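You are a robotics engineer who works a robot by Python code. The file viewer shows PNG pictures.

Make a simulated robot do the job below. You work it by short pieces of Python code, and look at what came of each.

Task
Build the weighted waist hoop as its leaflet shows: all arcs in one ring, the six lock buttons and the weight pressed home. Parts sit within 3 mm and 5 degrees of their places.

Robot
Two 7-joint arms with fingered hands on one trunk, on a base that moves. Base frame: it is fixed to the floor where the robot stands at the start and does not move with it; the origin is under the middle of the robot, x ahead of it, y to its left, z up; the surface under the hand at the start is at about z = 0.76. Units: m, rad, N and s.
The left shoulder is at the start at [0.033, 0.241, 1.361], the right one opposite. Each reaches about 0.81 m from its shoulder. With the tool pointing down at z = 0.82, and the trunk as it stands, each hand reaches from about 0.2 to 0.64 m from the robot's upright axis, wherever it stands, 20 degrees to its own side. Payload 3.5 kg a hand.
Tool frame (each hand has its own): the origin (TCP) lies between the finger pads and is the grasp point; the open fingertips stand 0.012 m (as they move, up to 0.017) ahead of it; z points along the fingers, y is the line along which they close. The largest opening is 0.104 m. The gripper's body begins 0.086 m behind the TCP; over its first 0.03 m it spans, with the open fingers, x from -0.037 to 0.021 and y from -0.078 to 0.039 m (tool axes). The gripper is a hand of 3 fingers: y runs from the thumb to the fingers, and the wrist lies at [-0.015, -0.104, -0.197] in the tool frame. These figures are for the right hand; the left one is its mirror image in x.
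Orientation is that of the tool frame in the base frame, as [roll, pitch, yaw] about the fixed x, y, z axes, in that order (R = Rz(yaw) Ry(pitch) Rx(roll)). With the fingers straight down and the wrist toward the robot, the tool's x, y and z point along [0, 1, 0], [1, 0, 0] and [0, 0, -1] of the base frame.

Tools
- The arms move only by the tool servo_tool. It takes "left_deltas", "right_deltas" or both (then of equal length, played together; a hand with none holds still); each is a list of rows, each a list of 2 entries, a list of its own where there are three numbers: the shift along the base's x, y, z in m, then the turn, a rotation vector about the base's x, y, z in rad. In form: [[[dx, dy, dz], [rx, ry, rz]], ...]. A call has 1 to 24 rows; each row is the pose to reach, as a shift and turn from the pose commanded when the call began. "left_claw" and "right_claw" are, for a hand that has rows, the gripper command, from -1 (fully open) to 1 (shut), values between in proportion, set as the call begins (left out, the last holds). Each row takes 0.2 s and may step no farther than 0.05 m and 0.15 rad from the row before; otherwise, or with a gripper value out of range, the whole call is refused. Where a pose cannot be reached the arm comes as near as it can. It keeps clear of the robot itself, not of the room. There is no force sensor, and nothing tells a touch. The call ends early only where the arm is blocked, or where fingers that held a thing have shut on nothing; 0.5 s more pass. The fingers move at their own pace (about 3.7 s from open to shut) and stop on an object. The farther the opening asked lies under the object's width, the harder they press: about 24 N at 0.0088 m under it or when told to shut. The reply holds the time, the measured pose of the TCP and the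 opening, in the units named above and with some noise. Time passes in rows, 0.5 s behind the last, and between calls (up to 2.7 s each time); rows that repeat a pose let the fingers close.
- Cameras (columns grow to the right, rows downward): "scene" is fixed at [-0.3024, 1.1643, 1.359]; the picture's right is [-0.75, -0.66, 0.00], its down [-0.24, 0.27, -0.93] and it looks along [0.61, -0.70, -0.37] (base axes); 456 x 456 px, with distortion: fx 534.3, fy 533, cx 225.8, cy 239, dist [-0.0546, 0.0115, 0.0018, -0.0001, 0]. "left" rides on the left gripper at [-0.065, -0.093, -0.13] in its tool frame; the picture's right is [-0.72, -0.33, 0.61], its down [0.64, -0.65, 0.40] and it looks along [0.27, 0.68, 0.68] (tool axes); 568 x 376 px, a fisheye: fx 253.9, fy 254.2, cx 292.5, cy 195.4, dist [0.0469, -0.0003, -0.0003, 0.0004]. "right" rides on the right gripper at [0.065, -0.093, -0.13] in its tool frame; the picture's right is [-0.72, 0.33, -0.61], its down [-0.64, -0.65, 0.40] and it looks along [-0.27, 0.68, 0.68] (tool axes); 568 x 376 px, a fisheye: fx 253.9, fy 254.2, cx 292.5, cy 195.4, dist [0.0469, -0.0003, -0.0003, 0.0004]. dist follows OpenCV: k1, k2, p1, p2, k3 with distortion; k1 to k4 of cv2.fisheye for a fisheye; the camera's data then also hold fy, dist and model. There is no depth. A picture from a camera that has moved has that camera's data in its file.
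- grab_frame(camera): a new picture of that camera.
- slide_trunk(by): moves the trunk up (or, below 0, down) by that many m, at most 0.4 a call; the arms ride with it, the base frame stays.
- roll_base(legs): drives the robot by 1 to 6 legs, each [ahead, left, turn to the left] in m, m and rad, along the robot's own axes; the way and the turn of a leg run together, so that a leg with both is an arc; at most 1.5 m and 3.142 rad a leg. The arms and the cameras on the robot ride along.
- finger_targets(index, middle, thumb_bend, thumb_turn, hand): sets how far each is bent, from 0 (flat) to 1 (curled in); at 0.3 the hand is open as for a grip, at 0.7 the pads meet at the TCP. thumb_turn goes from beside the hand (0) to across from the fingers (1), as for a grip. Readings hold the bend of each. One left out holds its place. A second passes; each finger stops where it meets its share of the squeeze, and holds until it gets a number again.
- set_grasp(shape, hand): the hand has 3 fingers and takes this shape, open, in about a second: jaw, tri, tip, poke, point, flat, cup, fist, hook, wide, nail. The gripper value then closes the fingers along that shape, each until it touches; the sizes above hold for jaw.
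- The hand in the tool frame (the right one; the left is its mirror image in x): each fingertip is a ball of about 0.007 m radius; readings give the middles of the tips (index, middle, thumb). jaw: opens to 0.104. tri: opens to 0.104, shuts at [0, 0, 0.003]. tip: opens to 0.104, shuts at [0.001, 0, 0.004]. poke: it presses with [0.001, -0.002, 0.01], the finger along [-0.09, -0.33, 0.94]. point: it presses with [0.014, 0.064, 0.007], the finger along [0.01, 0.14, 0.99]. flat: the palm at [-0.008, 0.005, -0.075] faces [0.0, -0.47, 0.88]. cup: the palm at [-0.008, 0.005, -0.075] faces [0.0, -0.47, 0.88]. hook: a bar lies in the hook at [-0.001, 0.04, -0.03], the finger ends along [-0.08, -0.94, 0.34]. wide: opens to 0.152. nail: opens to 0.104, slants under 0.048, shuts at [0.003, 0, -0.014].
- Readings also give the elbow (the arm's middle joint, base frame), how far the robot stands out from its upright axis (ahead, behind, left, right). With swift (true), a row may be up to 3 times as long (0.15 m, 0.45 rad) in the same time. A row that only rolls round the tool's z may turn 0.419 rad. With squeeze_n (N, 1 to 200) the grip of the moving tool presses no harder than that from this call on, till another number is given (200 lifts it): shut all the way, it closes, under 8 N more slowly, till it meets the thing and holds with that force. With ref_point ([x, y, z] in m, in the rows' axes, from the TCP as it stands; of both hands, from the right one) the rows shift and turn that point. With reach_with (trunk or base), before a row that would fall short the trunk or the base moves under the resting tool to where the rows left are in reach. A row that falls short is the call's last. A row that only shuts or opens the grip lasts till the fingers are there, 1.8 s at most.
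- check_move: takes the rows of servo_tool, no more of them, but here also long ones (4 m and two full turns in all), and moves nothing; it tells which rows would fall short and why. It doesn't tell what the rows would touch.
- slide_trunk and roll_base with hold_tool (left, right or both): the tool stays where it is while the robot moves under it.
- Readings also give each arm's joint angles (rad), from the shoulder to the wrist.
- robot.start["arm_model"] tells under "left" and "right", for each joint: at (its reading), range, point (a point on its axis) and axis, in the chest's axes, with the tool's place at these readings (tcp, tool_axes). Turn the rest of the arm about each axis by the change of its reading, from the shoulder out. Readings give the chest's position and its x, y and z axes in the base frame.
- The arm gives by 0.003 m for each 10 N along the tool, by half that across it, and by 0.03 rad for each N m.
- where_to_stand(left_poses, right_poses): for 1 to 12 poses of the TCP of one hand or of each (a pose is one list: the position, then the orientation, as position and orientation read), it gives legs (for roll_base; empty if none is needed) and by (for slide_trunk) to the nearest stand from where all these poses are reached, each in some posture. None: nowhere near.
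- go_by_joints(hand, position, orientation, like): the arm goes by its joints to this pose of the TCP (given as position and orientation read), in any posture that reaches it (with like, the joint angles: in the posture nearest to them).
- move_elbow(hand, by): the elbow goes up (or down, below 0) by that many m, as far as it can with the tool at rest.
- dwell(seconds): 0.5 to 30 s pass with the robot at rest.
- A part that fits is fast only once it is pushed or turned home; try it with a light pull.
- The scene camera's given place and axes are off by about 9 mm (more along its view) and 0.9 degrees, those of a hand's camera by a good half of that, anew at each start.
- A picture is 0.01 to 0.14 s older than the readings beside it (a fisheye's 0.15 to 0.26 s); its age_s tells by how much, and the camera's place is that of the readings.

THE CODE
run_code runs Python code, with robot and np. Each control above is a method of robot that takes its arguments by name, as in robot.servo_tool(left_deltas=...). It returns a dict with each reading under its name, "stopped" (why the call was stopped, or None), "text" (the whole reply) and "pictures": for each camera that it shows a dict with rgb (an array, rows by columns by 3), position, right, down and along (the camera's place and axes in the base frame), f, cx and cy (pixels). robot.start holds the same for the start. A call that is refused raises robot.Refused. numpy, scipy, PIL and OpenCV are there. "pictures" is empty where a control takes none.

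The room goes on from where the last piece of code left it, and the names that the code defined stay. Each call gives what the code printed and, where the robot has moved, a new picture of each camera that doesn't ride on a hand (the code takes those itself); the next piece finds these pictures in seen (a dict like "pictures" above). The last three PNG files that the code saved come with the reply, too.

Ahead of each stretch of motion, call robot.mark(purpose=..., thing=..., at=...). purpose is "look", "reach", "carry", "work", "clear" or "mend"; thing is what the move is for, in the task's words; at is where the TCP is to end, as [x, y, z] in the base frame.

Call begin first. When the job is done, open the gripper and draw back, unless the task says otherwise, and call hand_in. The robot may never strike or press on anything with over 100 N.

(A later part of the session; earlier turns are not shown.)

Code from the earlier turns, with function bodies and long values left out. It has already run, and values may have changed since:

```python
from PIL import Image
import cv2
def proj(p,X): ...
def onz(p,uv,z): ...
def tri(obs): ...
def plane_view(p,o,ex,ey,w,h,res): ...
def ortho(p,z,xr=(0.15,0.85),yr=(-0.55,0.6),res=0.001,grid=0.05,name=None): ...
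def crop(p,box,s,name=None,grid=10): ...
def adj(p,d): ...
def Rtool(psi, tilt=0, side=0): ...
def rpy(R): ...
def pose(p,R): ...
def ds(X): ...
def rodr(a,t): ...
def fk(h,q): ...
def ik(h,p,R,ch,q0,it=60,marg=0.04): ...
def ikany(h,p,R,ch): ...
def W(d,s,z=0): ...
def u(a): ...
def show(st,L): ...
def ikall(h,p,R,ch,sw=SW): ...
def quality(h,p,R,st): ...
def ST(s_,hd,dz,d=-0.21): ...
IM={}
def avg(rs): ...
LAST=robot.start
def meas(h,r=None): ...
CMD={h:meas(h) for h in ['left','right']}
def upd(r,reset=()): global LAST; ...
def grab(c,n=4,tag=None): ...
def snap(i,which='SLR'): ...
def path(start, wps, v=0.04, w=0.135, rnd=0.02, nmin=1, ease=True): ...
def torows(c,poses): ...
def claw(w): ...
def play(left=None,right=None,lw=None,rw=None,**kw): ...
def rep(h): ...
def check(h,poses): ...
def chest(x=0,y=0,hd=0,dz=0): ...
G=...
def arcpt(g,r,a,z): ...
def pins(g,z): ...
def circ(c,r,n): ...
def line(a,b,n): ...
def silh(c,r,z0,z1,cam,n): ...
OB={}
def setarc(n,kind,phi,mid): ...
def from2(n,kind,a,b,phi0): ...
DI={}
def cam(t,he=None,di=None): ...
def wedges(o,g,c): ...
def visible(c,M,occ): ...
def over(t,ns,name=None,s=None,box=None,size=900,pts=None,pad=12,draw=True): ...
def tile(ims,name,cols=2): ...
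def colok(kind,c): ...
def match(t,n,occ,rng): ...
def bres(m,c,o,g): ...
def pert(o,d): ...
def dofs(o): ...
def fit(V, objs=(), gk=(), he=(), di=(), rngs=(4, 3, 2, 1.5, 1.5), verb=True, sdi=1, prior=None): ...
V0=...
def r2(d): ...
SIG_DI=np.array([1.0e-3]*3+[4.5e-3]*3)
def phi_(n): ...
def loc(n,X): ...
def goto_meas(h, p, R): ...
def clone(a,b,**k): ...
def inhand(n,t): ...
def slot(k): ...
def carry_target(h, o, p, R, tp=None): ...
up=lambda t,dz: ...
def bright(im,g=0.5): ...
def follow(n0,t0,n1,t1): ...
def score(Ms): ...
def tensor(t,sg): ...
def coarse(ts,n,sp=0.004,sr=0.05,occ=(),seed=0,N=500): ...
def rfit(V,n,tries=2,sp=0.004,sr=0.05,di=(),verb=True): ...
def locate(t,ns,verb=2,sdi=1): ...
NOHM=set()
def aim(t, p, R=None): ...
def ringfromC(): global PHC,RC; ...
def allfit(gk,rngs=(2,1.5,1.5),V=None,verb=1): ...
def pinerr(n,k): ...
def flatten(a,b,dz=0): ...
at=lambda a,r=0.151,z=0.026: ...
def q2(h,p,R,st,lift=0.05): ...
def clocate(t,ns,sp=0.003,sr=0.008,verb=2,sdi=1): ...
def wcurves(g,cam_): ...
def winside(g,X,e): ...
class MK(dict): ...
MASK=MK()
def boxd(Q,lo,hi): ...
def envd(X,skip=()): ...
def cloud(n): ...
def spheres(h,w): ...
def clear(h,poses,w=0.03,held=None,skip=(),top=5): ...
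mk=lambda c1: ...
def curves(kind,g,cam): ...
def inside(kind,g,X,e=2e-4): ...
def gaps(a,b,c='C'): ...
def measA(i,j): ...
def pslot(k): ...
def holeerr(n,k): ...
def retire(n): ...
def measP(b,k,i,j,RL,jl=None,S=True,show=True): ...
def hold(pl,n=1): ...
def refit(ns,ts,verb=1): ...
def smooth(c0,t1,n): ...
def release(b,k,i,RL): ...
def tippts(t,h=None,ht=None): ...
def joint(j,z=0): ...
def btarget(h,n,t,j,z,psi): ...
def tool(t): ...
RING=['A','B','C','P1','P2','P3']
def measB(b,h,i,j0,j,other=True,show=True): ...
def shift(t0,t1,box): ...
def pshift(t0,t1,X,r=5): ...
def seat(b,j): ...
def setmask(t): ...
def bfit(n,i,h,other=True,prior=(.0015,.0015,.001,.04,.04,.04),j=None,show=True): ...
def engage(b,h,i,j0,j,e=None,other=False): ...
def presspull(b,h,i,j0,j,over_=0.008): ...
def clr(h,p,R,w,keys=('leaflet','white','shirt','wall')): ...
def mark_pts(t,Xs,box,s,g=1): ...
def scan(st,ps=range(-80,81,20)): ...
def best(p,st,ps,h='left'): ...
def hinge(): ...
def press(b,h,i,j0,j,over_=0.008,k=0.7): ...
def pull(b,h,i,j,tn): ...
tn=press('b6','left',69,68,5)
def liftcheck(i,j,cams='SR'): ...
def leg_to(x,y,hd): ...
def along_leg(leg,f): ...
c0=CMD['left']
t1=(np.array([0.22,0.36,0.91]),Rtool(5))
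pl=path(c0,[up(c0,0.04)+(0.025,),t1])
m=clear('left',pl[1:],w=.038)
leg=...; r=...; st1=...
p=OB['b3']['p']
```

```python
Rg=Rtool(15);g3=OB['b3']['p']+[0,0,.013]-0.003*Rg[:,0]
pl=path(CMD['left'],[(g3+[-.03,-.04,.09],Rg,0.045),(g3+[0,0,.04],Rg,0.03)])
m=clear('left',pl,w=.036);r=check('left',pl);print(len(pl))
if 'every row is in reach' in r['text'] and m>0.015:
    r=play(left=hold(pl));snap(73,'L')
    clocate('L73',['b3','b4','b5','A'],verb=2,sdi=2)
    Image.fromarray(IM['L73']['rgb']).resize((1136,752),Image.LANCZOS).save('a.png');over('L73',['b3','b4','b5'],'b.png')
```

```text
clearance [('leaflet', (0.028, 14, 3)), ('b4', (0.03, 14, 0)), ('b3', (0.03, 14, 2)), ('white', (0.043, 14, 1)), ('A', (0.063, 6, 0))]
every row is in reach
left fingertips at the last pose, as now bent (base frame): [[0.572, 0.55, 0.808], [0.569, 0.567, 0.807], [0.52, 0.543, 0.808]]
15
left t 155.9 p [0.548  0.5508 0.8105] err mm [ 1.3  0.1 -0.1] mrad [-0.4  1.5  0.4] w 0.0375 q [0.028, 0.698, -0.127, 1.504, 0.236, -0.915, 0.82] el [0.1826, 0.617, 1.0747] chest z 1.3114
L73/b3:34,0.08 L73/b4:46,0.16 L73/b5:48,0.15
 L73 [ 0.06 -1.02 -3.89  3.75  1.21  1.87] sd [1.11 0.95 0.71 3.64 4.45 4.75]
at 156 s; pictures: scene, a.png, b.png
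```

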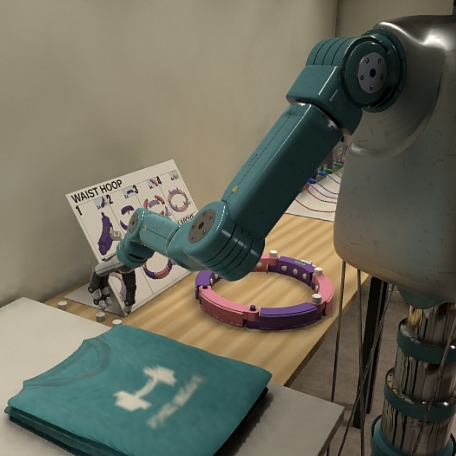

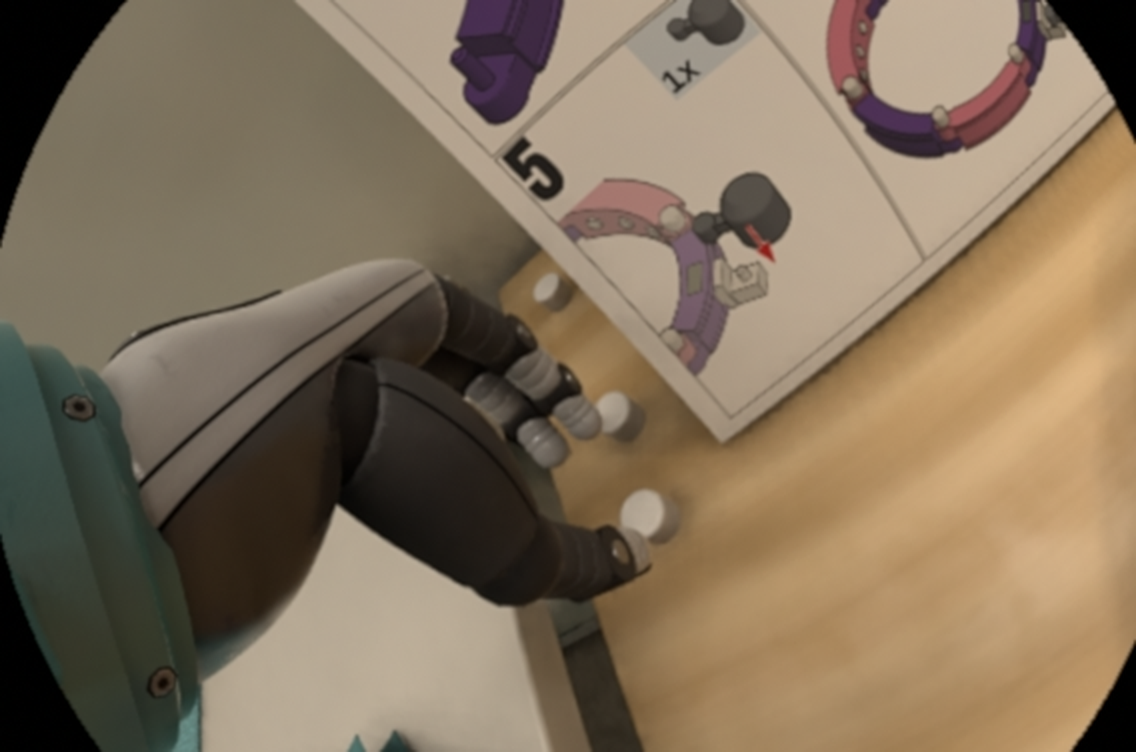

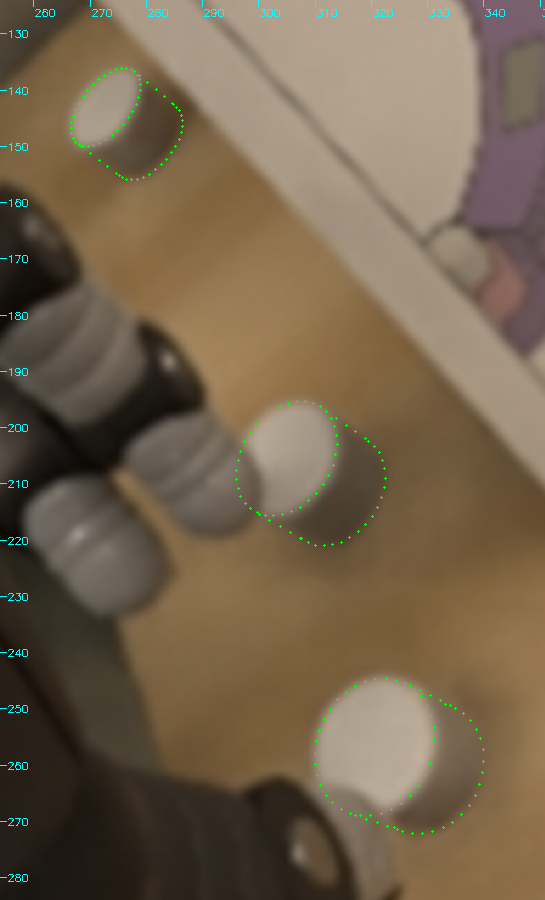

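```python
print(tool('L73')[0]-meas('left')[0],SIG_DI)
B3=['b3','b4','b5'];print([OB[b]['p'] for b in B3])
Ms=fit({'L73':B3,'L64':B3,'S72':['b4','b5']},B3,di=['L73'],rngs=(2,1.5,1.5),verb=2,sdi=1)
print(tool('L73')[0]-meas('left')[0],tool('L73')[0]-CMD['left'][0])
c=cam('L73');print('leaflet corner',ds(onz(c,[362,221.5],G['zT'])),'table corner',ds(onz(c,[249,146],G['zT'])),'white edge',ds(onz(c,[266,370],0.795)))
```

```text
[-0.0012 -0.0022  0.0037] [0.001  0.001  0.001  0.0045 0.0045 0.0045]
[array([0.5459, 0.5536, 0.7576]), array([0.5989, 0.5588, 0.7576]), array([0.7068, 0.5862, 0.7576])]
L73/b3:32,0.12 L73/b4:45,0.16 L73/b5:47,0.16 L64/b3:42,0.22 L64/b4:43,0.19 L64/b5:39,0.13 S72/b4:34,0.11 S72/b5:30,0.19
b3 [0.5467 0.5537 0.7576] [0. 0. 0.] sd [0.42 0.46]
b4 [0.5991 0.5589 0.7576] [0. 0. 0.] sd [0.4  0.41]
b5 [0.7066 0.5864 0.7576] [0. 0. 0.] sd [0.62 0.59]
 L73 [ 0.29 -0.79 -1.54  5.01  0.12  0.1 ] sd [0.71 0.73 0.78 2.86 2.85 3.97]
[ 0.0002 -0.0013  0.002 ] [ 0.0015 -0.0011  0.0019]
leaflet corner [0.414 0.39  0.758] table corner [0.624 0.473 0.758] white edge [0.333 0.494 0.795]
at 156 s; pictures: none, as the robot has not moved
```

```python
def pickB(b,t,i,Rg,others,dz=0.013):
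    g=OB[b]['p']+[0,0,.0095]-Rg@[0.003,-0.001,dz-.0095];tg=aim(t,g,Rg)
    r=play(left=path(CMD['left'],[tg+(0.02,)]))
    r=play(left=[tg],lw=0);print(r['left_fingertips'],r['left_width'])
    n='L%d'%i;grab('left',10,n);setmask(n);DI[n]=DI[t].copy()
    if others:clocate(n,others,verb=2,sdi=1)
    m='%s_%d'%(b,i);clone(b,m);bfit(m,i,'left',False);print(OB[m]['p']-OB[b]['p'],tool(n)[0]-meas('left')[0])
pickB('b3','L73',74,Rg,['b4','b5'])
Image.fromarray(IM['L74']['rgb']).resize((1136,752),Image.LANCZOS).save('b.png')
```

```text
left t 157.2 p [0.5474 0.5502 0.7719] err mm [ 0.4 -2.   3.2] mrad [-0.2  0.6 -1.6] w 0.0383 q [0.07, 0.635, -0.161, 1.339, 0.19, -0.791, 0.805] el [0.1905, 0.6007, 1.0629] chest z 1.3115
left t 159.2 p [0.5476 0.5506 0.7719] err mm [ 0.6 -1.6  3.2] mrad [-0.2  0.6 -1.6] w 0.01 q [0.07, 0.635, -0.161, 1.339, 0.188, -0.789, 0.805] el [0.1905, 0.6007, 1.0629] chest z 1.3114
[[-0.0011, 0.0077, 0.0029], [0.0107, 0.0107, 0.0036], [-0.0008, -0.0168, 0.0027]] 0.01
L74/b4:41,0.14 L74/b5:51,0.14
 L74 [-1.14 -0.12  0.98 -2.84 -0.86  2.24] sd [0.55 0.51 0.76 2.4  2.68 3.22]
L74g/b3_74:20,0.43
b3_74 [0.5462 0.5535 0.7576] [0. 0. 0.] sd [0.21 0.24]
in hand [ 1.8 -2.7 14.1] axis [0. 0. 1.]
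[-0.0005 -0.0003  0.    ] [ 0.0017  0.0018 -0.0002]
at 159 s; pictures: scene, a.png, b.png
```

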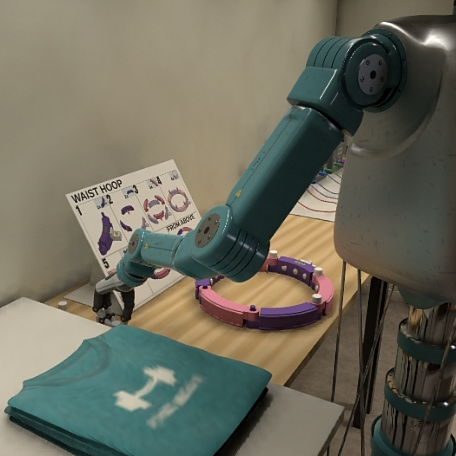

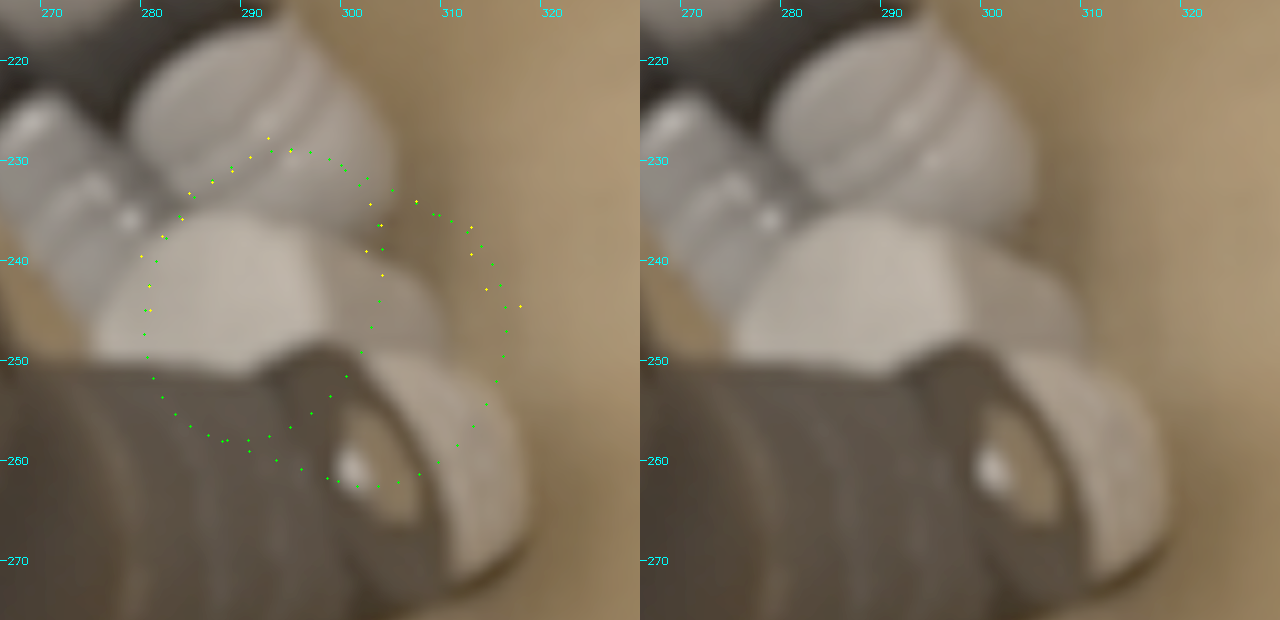

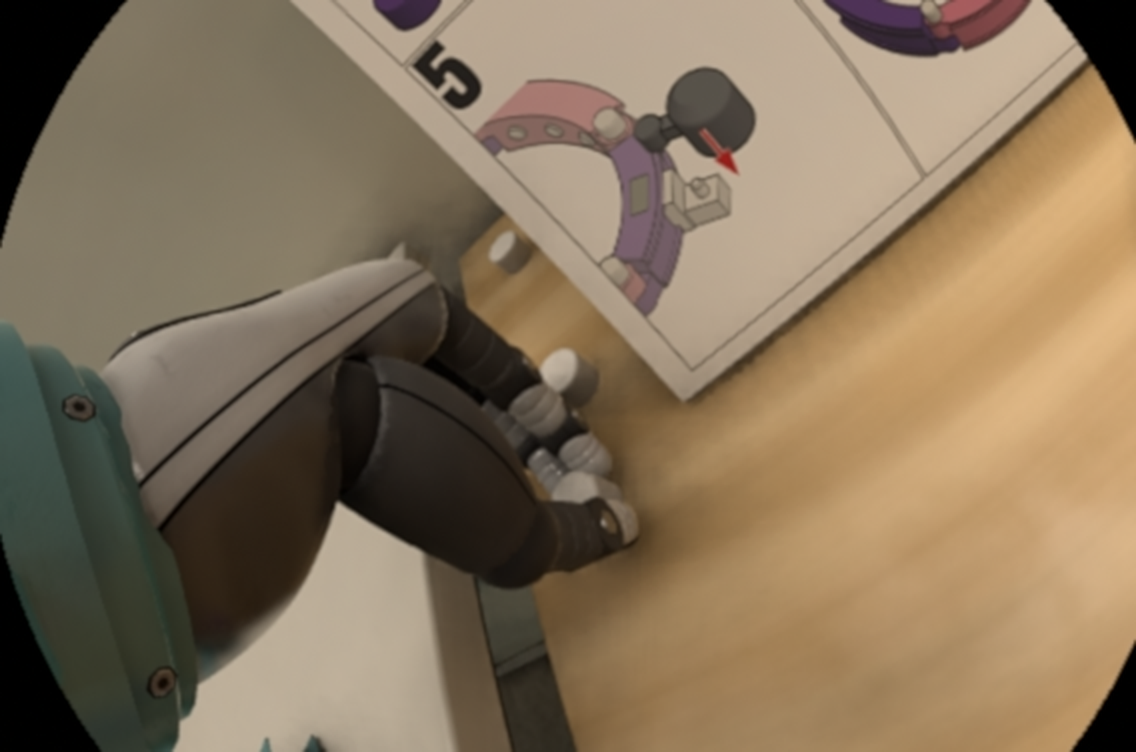

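```python
def bsearch(n,t,rng=0.008,z=False):
    c=cam(t);o=OB[n];a,b,_=wedges(o,G,c);v=visible(c,(a+b)/2,[o]);a,b=a[v],b[v];best_=(-1e9,None);Tn=tensor(t,1)
    mk=np.zeros(Tn.shape[:2],np.uint8)
    for m in MASK.get(t,[]):cv2.fillPoly(mk,[np.array(m,np.int32)],1)
    Tn=Tn*(1-mk)[...,None].astype(np.float32)
    for dx in np.arange(-rng,rng+1e-6,.0005):
        for dy in np.arange(-rng,rng+1e-6,.0005):
            d=np.array([dx,dy,0]);A,B=proj(c,a+d),proj(c,b+d);U=((A+B)/2).astype(np.float32)[None];T=B-A;l=np.linalg.norm(T,axis=-1);T/=np.maximum(l,1e-9)[:,None]
            S=cv2.remap(Tn,U[...,0],U[...,1],cv2.INTER_LINEAR)[0];nn=S[:,0]*T[:,1]**2-2*S[:,1]*T[:,0]*T[:,1]+S[:,2]*T[:,0]**2
            s_=((1.5*nn-0.5*(S[:,0]+S[:,2]))*np.minimum(l,4)).sum()
            if s_>best_[0]:best_=(s_,d)
    OB[n]['p']=o['p']+best_[1]
p_,R_=tool('L74');OB['b3_74']['p']=np.r_[(p_+R_@[0.0085,-0.004,0.014])[:2],G['zT']]
bsearch('b3_74','L74',0.002);bfit('b3_74',74,'left',False)
for k in range(4):print(robot.grab_frame(camera='left').get('left_fingertips'))
```

```text
L74g/b3_74:16,0.29
b3_74 [0.5439 0.5584 0.7576] [0. 0. 0.] sd [0.17 0.21]
in hand [ 7.2 -3.7 14.1] axis [0. 0. 1.]
None
None
None
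None
at 159 s; pictures: a.png
```

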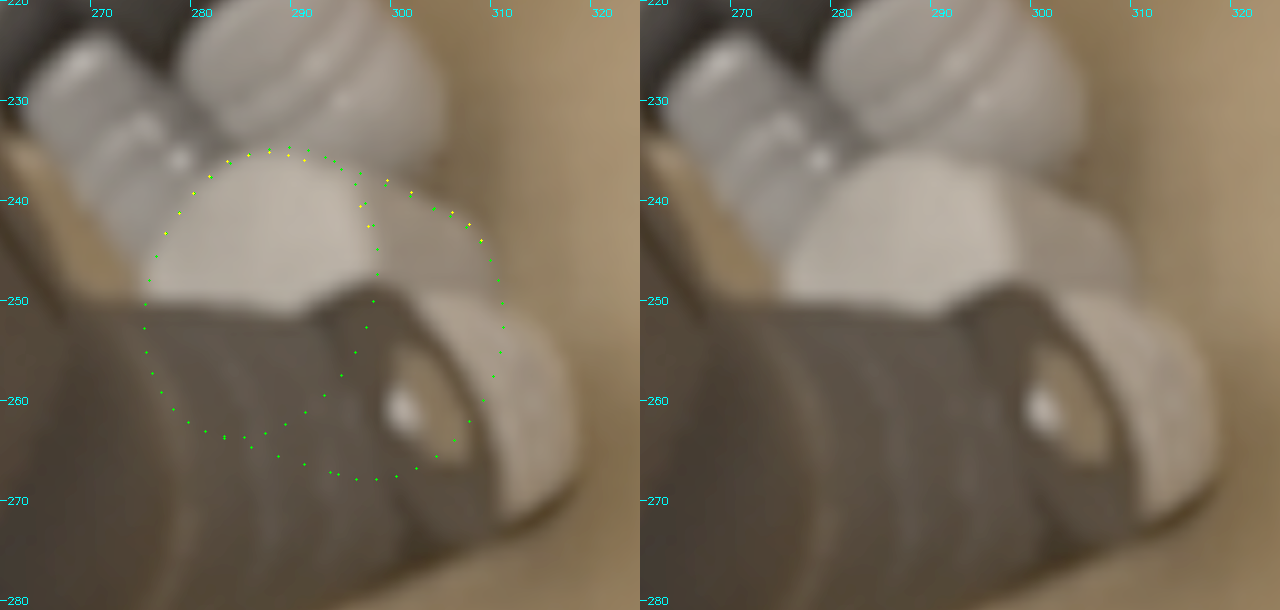

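```python
robot.mark(purpose='mend',thing='lock button',at=(OB['b3_74']['p']+[0,0,.013]).tolist())
r=play(left=[CMD['left']],lw=0.032);print(r['left_fingertips'])
grab('left',10,'L75');DI['L75']=DI['L74'].copy();clocate('L75',['b4','b5'],verb=2,sdi=1);NOHM.add('L75');MASK['L75']=[[(265,259),(300,256),(325,259),(325,295),(265,295)]]
clone('b3_74','b3_75');bsearch('b3_75','L75',0.003);bfit('b3_75',75,'left',False)
```

```text
left t 161.3 p [0.5477 0.5502 0.772 ] err mm [ 0.7 -2.   3.3] mrad [ 1.9 -3.2 -3.6] w 0.029 q [0.07, 0.634, -0.159, 1.34, 0.185, -0.787, 0.808] el [0.1871, 0.6016, 1.0673] chest z 1.3117
[[-0.0061, 0.0219, 0.0041], [0.0106, 0.0231, 0.0047], [-0.0007, -0.023, 0.0037]]
L75/b4:24,0.15 L75/b5:51,0.15
 L75 [-0.57  0.97  0.81 -7.57  2.22  2.6 ] sd [0.58 0.56 0.83 2.51 2.73 3.27]
L75g/b3_75:32,0.21
b3_75 [0.5482 0.5619 0.7576] [0. 0. 0.] sd [0.15 0.13]
in hand [ 9.5  2.2 13.3] axis [0. 0. 1.]
at 161 s; pictures: scene, a.png
```

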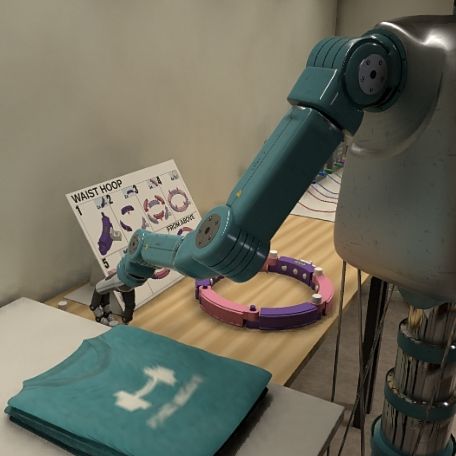

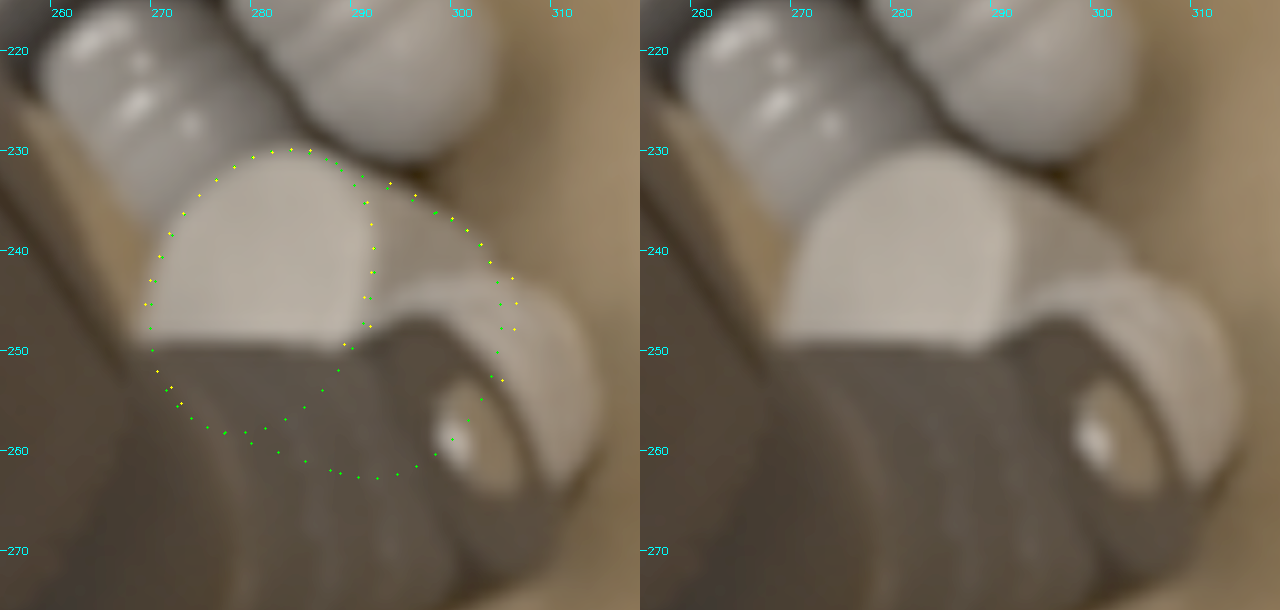

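```python
x=robot.grab_frame(camera='left');print(x['text'][:600],x['pictures']['left'].get('age_s'))
grab('left',10,'L76');DI['L76']=DI['L75'].copy();clocate('L76',['b4','b5'],verb=2,sdi=1);NOHM.add('L76');MASK['L76']=[[(265,256),(300,253),(325,256),(325,295),(265,295)]]
clone('b3_75','b3_76');bsearch('b3_76','L76',0.003);bfit('b3_76',76,'left',False)
tile([bright(crop(IM[t],[240,190,350,295],6),.6) for t in('L74','L75','L76')],'b.png',3)
```

```text
taken 0.22
L76/b4:24,0.14 L76/b5:51,0.14
 L76 [-0.56  0.97  0.82 -7.61  2.15  2.47] sd [0.58 0.56 0.82 2.51 2.73 3.25]
L76g/b3_76:30,0.25
b3_76 [0.5482 0.5621 0.7576] [0. 0. 0.] sd [0.16 0.13]
in hand [ 9.6  2.3 13.3] axis [0. 0. 1.]
at 161 s; pictures: a.png, b.png
```

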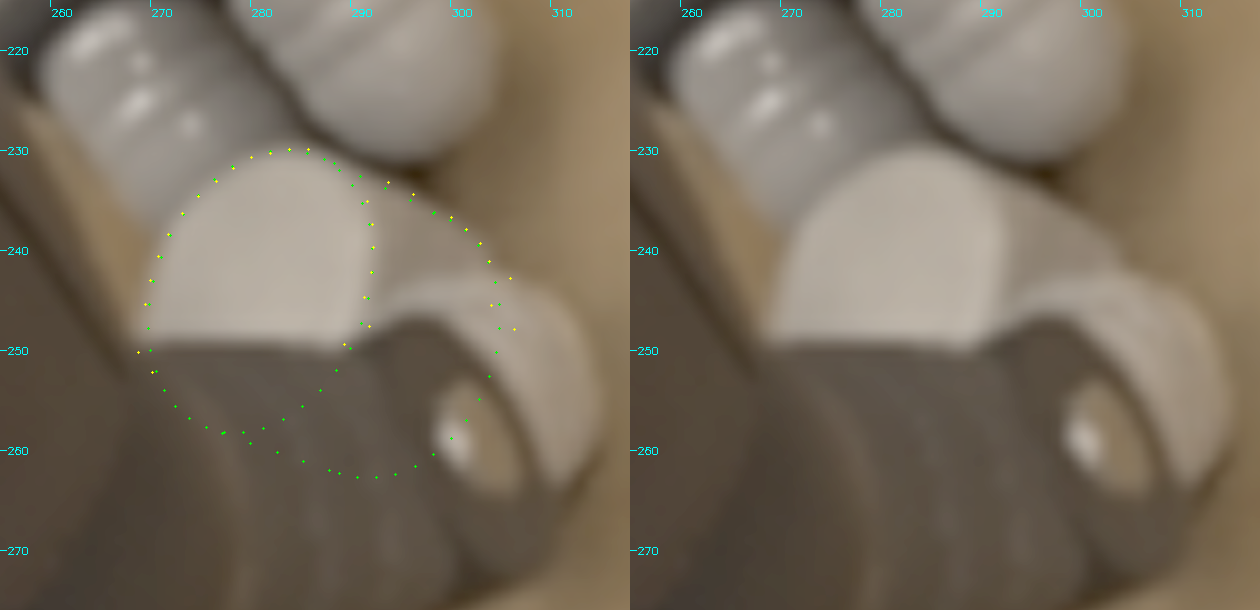

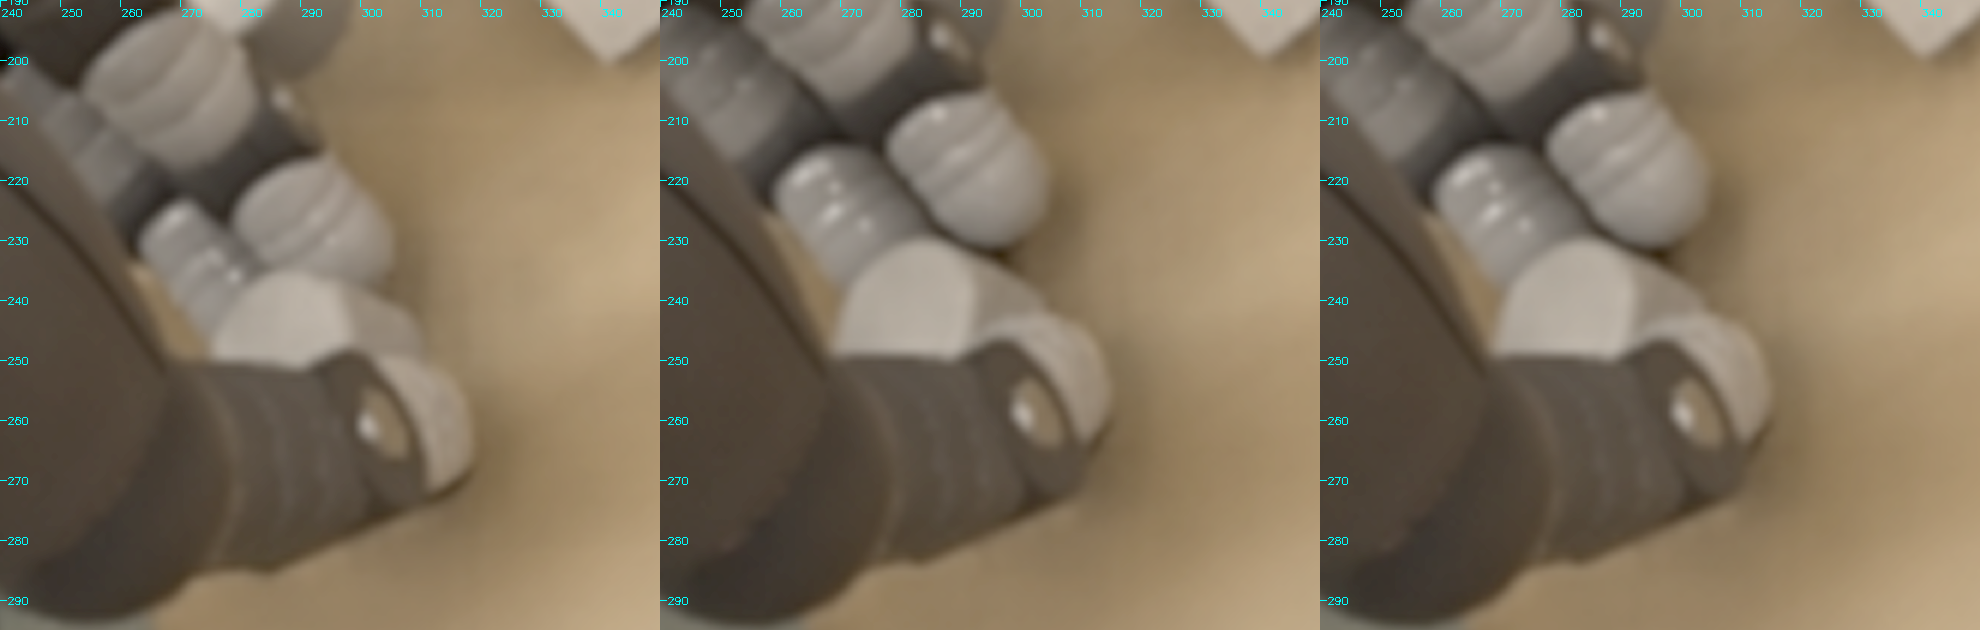

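```python
c0=CMD['left'];t1=(c0[0]+Rg@[0.0075,0.003,0]+[0,0,0.0005],Rg)
r=play(left=hold(smooth(c0,t1,2)));print(r['left_fingertips'])
grab('left',10,'L77');DI['L77']=DI['L74'].copy();clocate('L77',['b4','b5'],verb=2,sdi=1);NOHM.add('L77');MASK['L77']=[[(265,259),(300,256),(325,259),(325,295),(265,295)]]
clone('b3_76','b3_77');bsearch('b3_77','L77',0.003);bfit('b3_77',77,'left',False)
```

```text
left t 162.5 p [0.5487 0.5579 0.7718] err mm [ 0.7 -2.4  2.6] mrad [-4.3  0.5 -0.6] w 0.0329 q [0.07, 0.648, -0.157, 1.328, 0.215, -0.777, 0.794] el [0.1867, 0.6035, 1.0685] chest z 1.3116
[[-0.0065, 0.0228, 0.0041], [0.0106, 0.0231, 0.0047], [-0.0014, -0.029, 0.0041]]
L77/b4:29,0.17 L77/b5:52,0.14
 L77 [-1.06 -0.72  0.64 -1.12  0.23  1.08] sd [0.56 0.52 0.8  2.42 2.71 3.21]
L77g/b3_77:32,0.20
b3_77 [0.5472 0.5618 0.7576] [0. 0. 0.] sd [0.14 0.11]
in hand [ 4.4 -2.6 15. ] axis [0. 0. 1.]
at 162 s; pictures: scene, a.png
```

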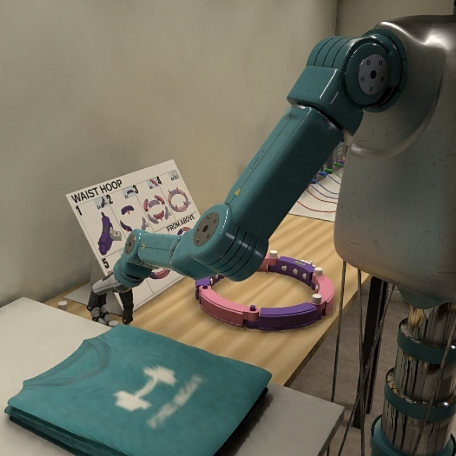

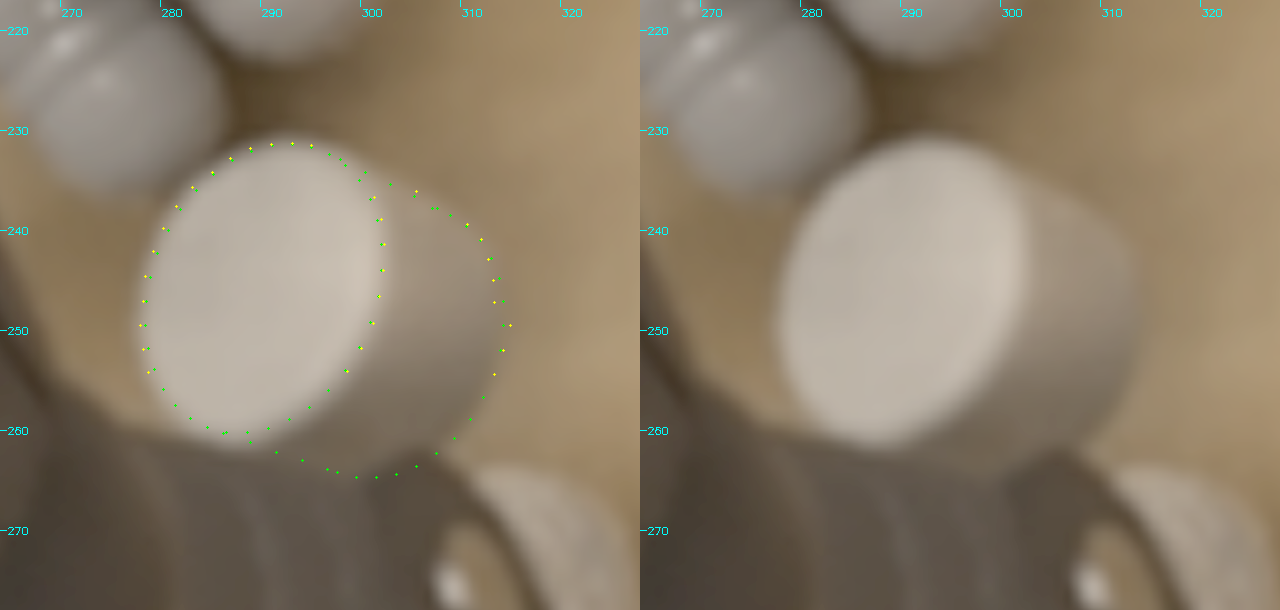

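```python
c0=CMD['left'];t1=(c0[0]+Rg@[0.0023,-0.001,0]+[0,0,-0.0008],Rg)
r=play(left=[t1,t1],lw=0,squeeze_n=15);print(r['left_fingertips'])
grab('left',10,'L78');DI['L78']=DI['L77'].copy();setmask('L78');clocate('L78',['b4','b5'],verb=2,sdi=1)
clone('b3_77','b3_78');bsearch('b3_78','L78',0.004);bfit('b3_78',78,'left',False)
```

```text
left t 163.4 p [0.548  0.5598 0.7733] err mm [ 1.6 -2.4  4.9] mrad [-2.3  1.  -2.6] w 0.0097 q [0.063, 0.654, -0.154, 1.33, 0.222, -0.773, 0.791] el [0.1882, 0.6054, 1.07] chest z 1.3101
[[-0.0062, 0.0122, 0.0057], [0.0112, 0.0108, 0.0041], [-0.0007, -0.0219, 0.004]]
L78/b4:50,0.16 L78/b5:51,0.11
 L78 [-0.06 -0.58  0.99 -1.38  1.27 -0.2 ] sd [0.55 0.49 0.74 2.33 2.69 3.12]
L78g/b3_78:23,0.22
b3_78 [0.5456 0.5615 0.7576] [0. 0. 0.] sd [0.16 0.13]
in hand [ 1.7 -2.6 15.3] axis [0. 0. 1.]
at 163 s; pictures: scene, a.png
```

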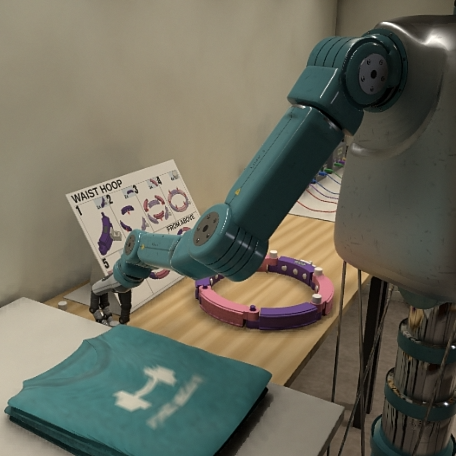

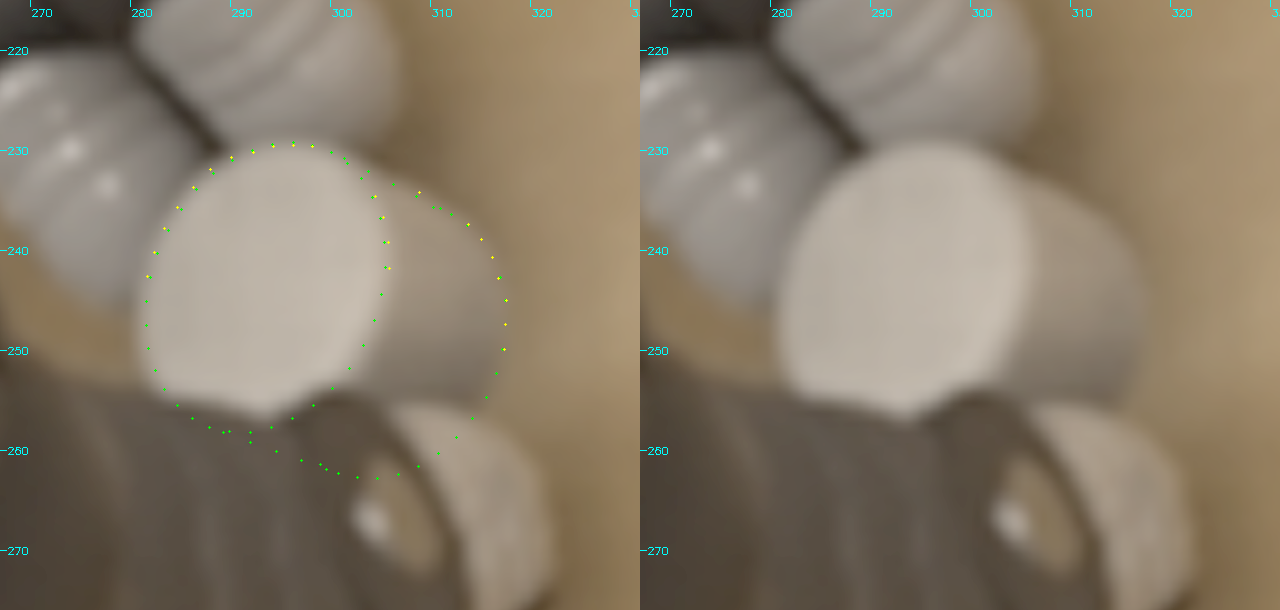

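```python
r=play(left=[CMD['left']],lw=0);print(r['left_fingertips'])
grab('left',10,'L79');DI['L79']=DI['L78'].copy();setmask('L79');clocate('L79',['b4','b5'],verb=2,sdi=1)
clone('b3_78','b3_79');bsearch('b3_79','L79',0.004);bfit('b3_79',79,'left',False)
```

```text
left t 164.1 p [0.5471 0.5593 0.772 ] err mm [ 0.7 -2.9  3.6] mrad [-2.9  3.  -2.6] w 0.0104 q [0.063, 0.654, -0.155, 1.33, 0.222, -0.773, 0.791] el [0.1882, 0.6054, 1.07] chest z 1.31
[[-0.0065, 0.0106, 0.0037], [0.0113, 0.0096, 0.0035], [0.0002, -0.0185, 0.0031]]
L79/b4:48,0.13 L79/b5:51,0.12
 L79 [-0.7  -0.97  1.21 -2.03  0.4   0.21] sd [0.54 0.49 0.73 2.34 2.7  3.16]
L79g/b3_79:23,0.19
b3_79 [0.5442 0.5629 0.7576] [0. 0. 0.] sd [0.17 0.13]
in hand [ 2.5 -3.8 14.8] axis [0. 0. 1.]
at 164 s; pictures: scene, a.png
```

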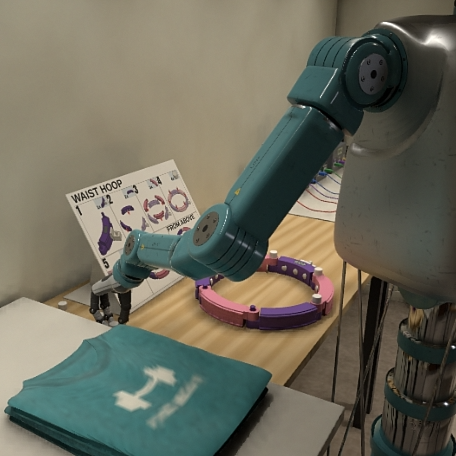

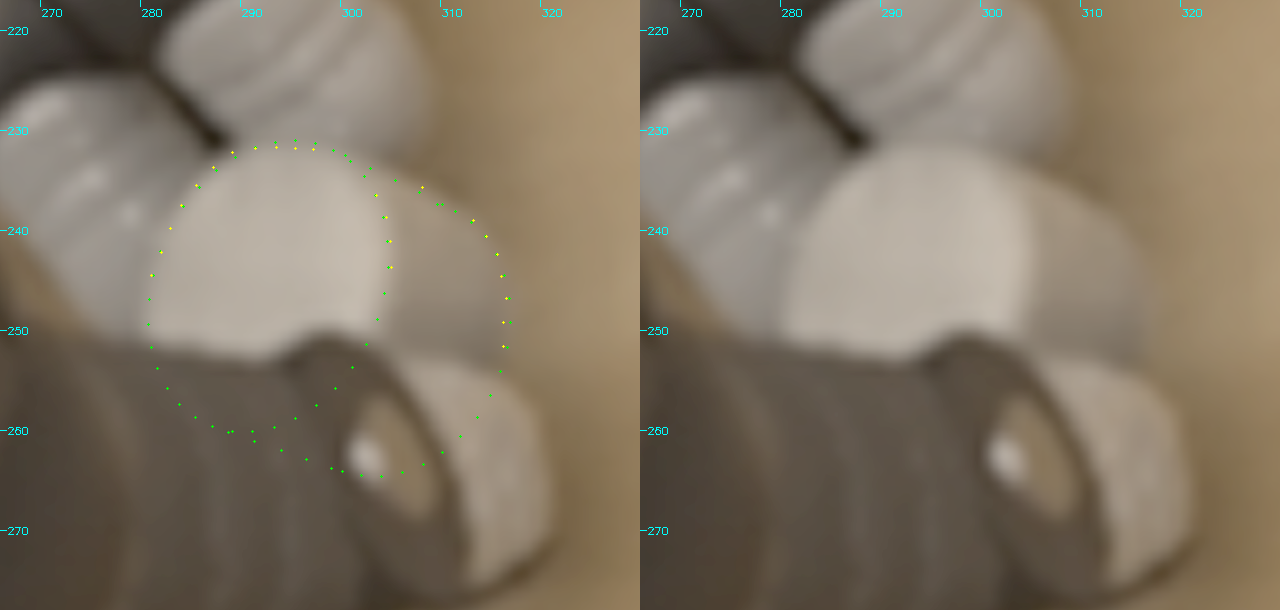

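```python
OB['b3_79']['flat']=False;retire('b3')
def stnow(): x,y,h_=LAST['robot x, y, heading'];return (x,y,np.degrees(h_),LAST['chest position'][2]-1.3623)
print(' '.join('%d:%.2f'%(a,q2('left',joint(4,.053),Rtool(a),stnow(),.02)) for a in range(-110,81,10)))
def bt2(n,t,j,z,R,off=(0,-.001,.001)): return (joint(j,z)-R@inhand(n,t)[0]-off,R)
t1=bt2('b3_79','L79',4,0.056,Rtool(-70));c0=CMD['left']
pl=path(c0,[(c0[0]+[-.012,0,0.06],c0[1],0.03),(t1[0]+[.01,.01,0.028],t1[1]),t1+(0.018,)])
m=clear('left',pl,w=.013,held=('b3_79','L79'));r=check('left',pl);print(len(pl))
if 'every row is in reach' in r['text'] and m>0:
    robot.mark(purpose='carry',thing='lock button',at=t1[0].tolist())
    r=play(left=hold(pl));print(r['left_fingertips'])
    grab('left',10,'L80');snap(80,'RS')
    measB('b3','left',80,79,4,other=False)
    Image.fromarray(bright(over('L80',RING,box=[160,40,480,376]),.6)).save('b.png')
```

```text
-110:0.66 -100:0.61 -90:0.56 -80:0.50 -70:0.46 -60:0.41 -50:0.37 -40:0.34 -30:0.32 -20:0.31 -10:0.31 0:0.32 10:0.31 20:0.27 30:0.27 40:0.25 50:0.28 60:0.30 70:0.32 80:0.33
clearance [('B', (0.007, 16, 33)), ('P3', (0.015, 16, 48)), ('b4', (0.021, 0, 3)), ('white', (0.025, 0, 4)), ('leaflet', (0.033, 0, 5))]
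every row is in reach
left fingertips at the last pose, as now bent (base frame): [[0.33, 0.333, 0.824], [0.347, 0.339, 0.824], [0.327, 0.363, 0.825]]
17
left t 168.0 p [0.3328 0.3444 0.8277] err mm [-0.7 -1.4  0.3] mrad [-1.8  0.4  1.9] w 0.0095 q [-0.007, 1.019, -0.742, 2.037, 0.747, -0.6, -0.131] el [0.1881, 0.674, 1.1358] chest z 1.3125
[[-0.0065, 0.0106, 0.0037], [0.0106, 0.0092, 0.0044], [-0.001, -0.0182, 0.0039]]
if unmoved [-1.52  0.14 55.14]
L80g/b3_80:22,0.16
b3_80 [0.3331 0.3487 0.813 ] [  0.93  -1.62 -84.85] sd [ 0.55  0.54  0.77 29.63 16.15]
in hand [ 2.3 -3.2 14.5] axis [-0.019  0.027  0.999]
base-pin mm [-1.45 -0.51 55.4 ]
at 168 s; pictures: scene, a.png, b.png
```

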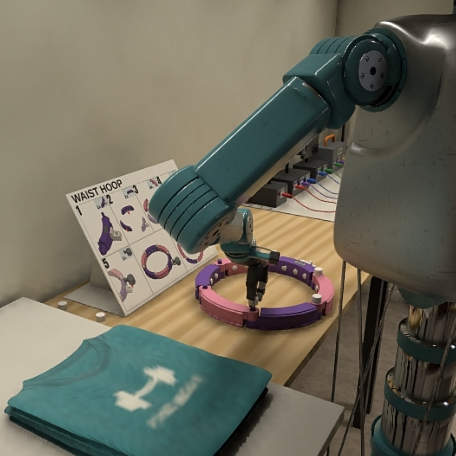

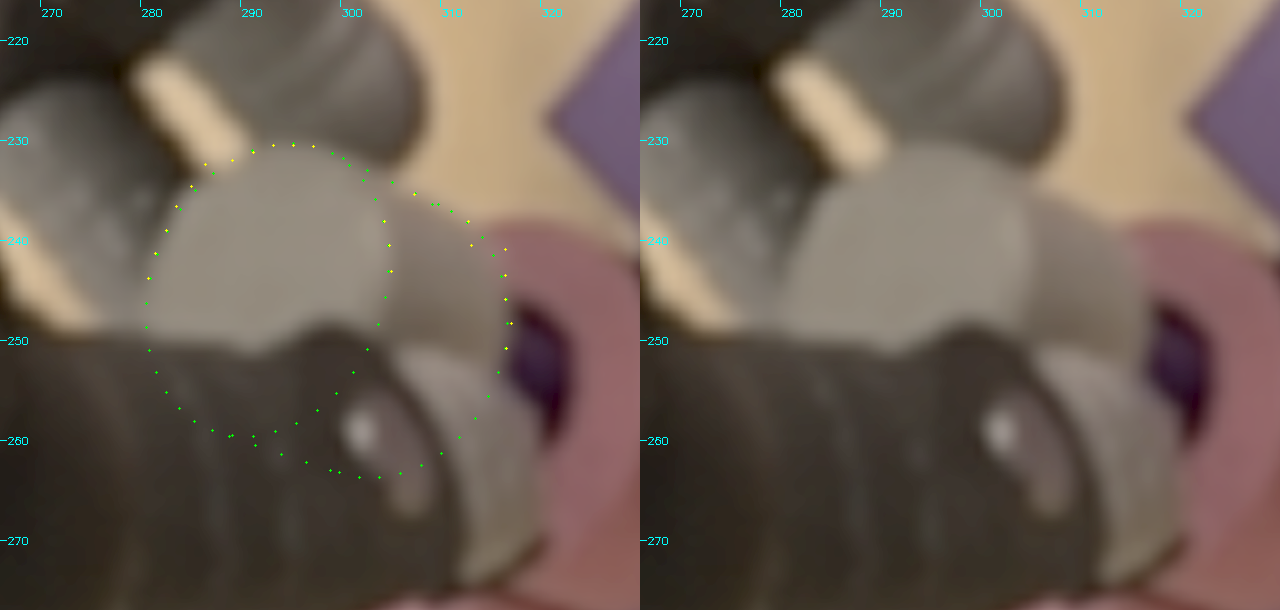

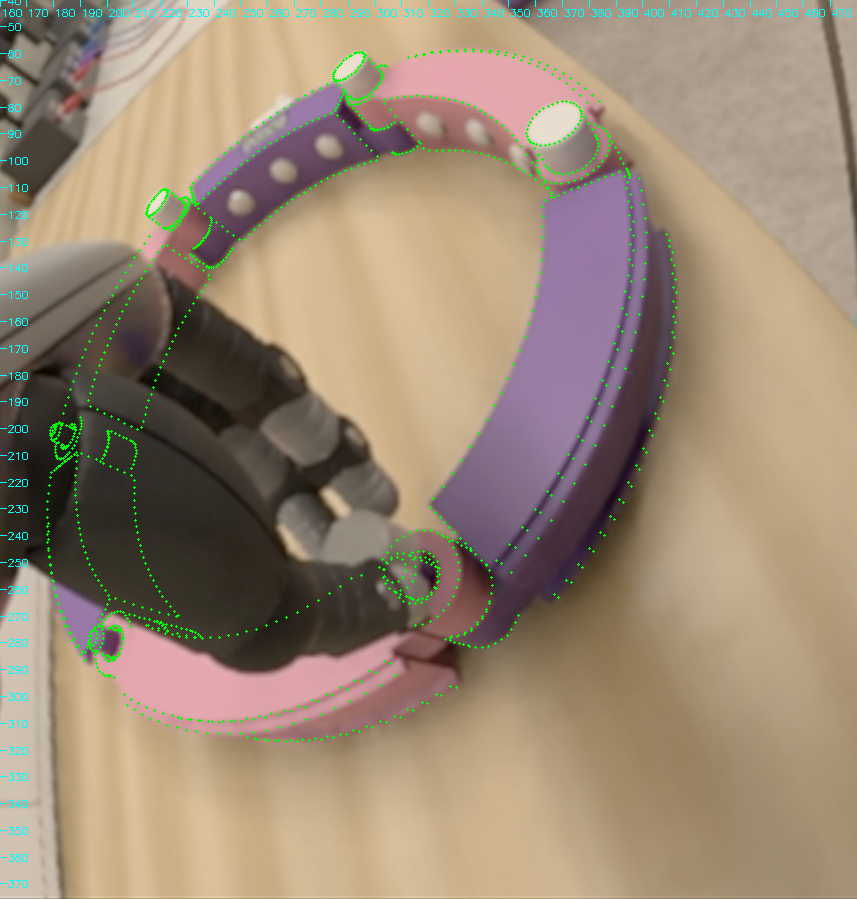

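```python
engage('b3','left',81,80,4,e=[-0.0014,-0.0002,0.0553])
```

```text
left t 169.5 p [0.3347 0.3433 0.8192] err mm [-0.2 -2.7  3.1] mrad [-3.4 -1.2  2.9] w 0.0096 q [0.002, 1.0, -0.754, 2.002, 0.752, -0.585, -0.152] el [0.188, 0.6721, 1.1295] chest z 1.3125
[[-0.0052, 0.01, 0.0032], [0.0106, 0.0092, 0.0044], [-0.001, -0.0182, 0.0039]]
if unmoved [ 0.74 -1.25 46.11]
L81g/b3_81:24,0.08
b3_81 [0.3355 0.3478 0.8038] [ -0.11  -2.43 -84.72] sd [ 0.54  0.52  0.76 27.09 15.12]
in hand [ 2.4 -2.9 14.4] axis [-0.002  0.042  0.999]
base-pin mm [ 0.91 -1.47 46.23]
at 170 s; pictures: scene, a.png
```

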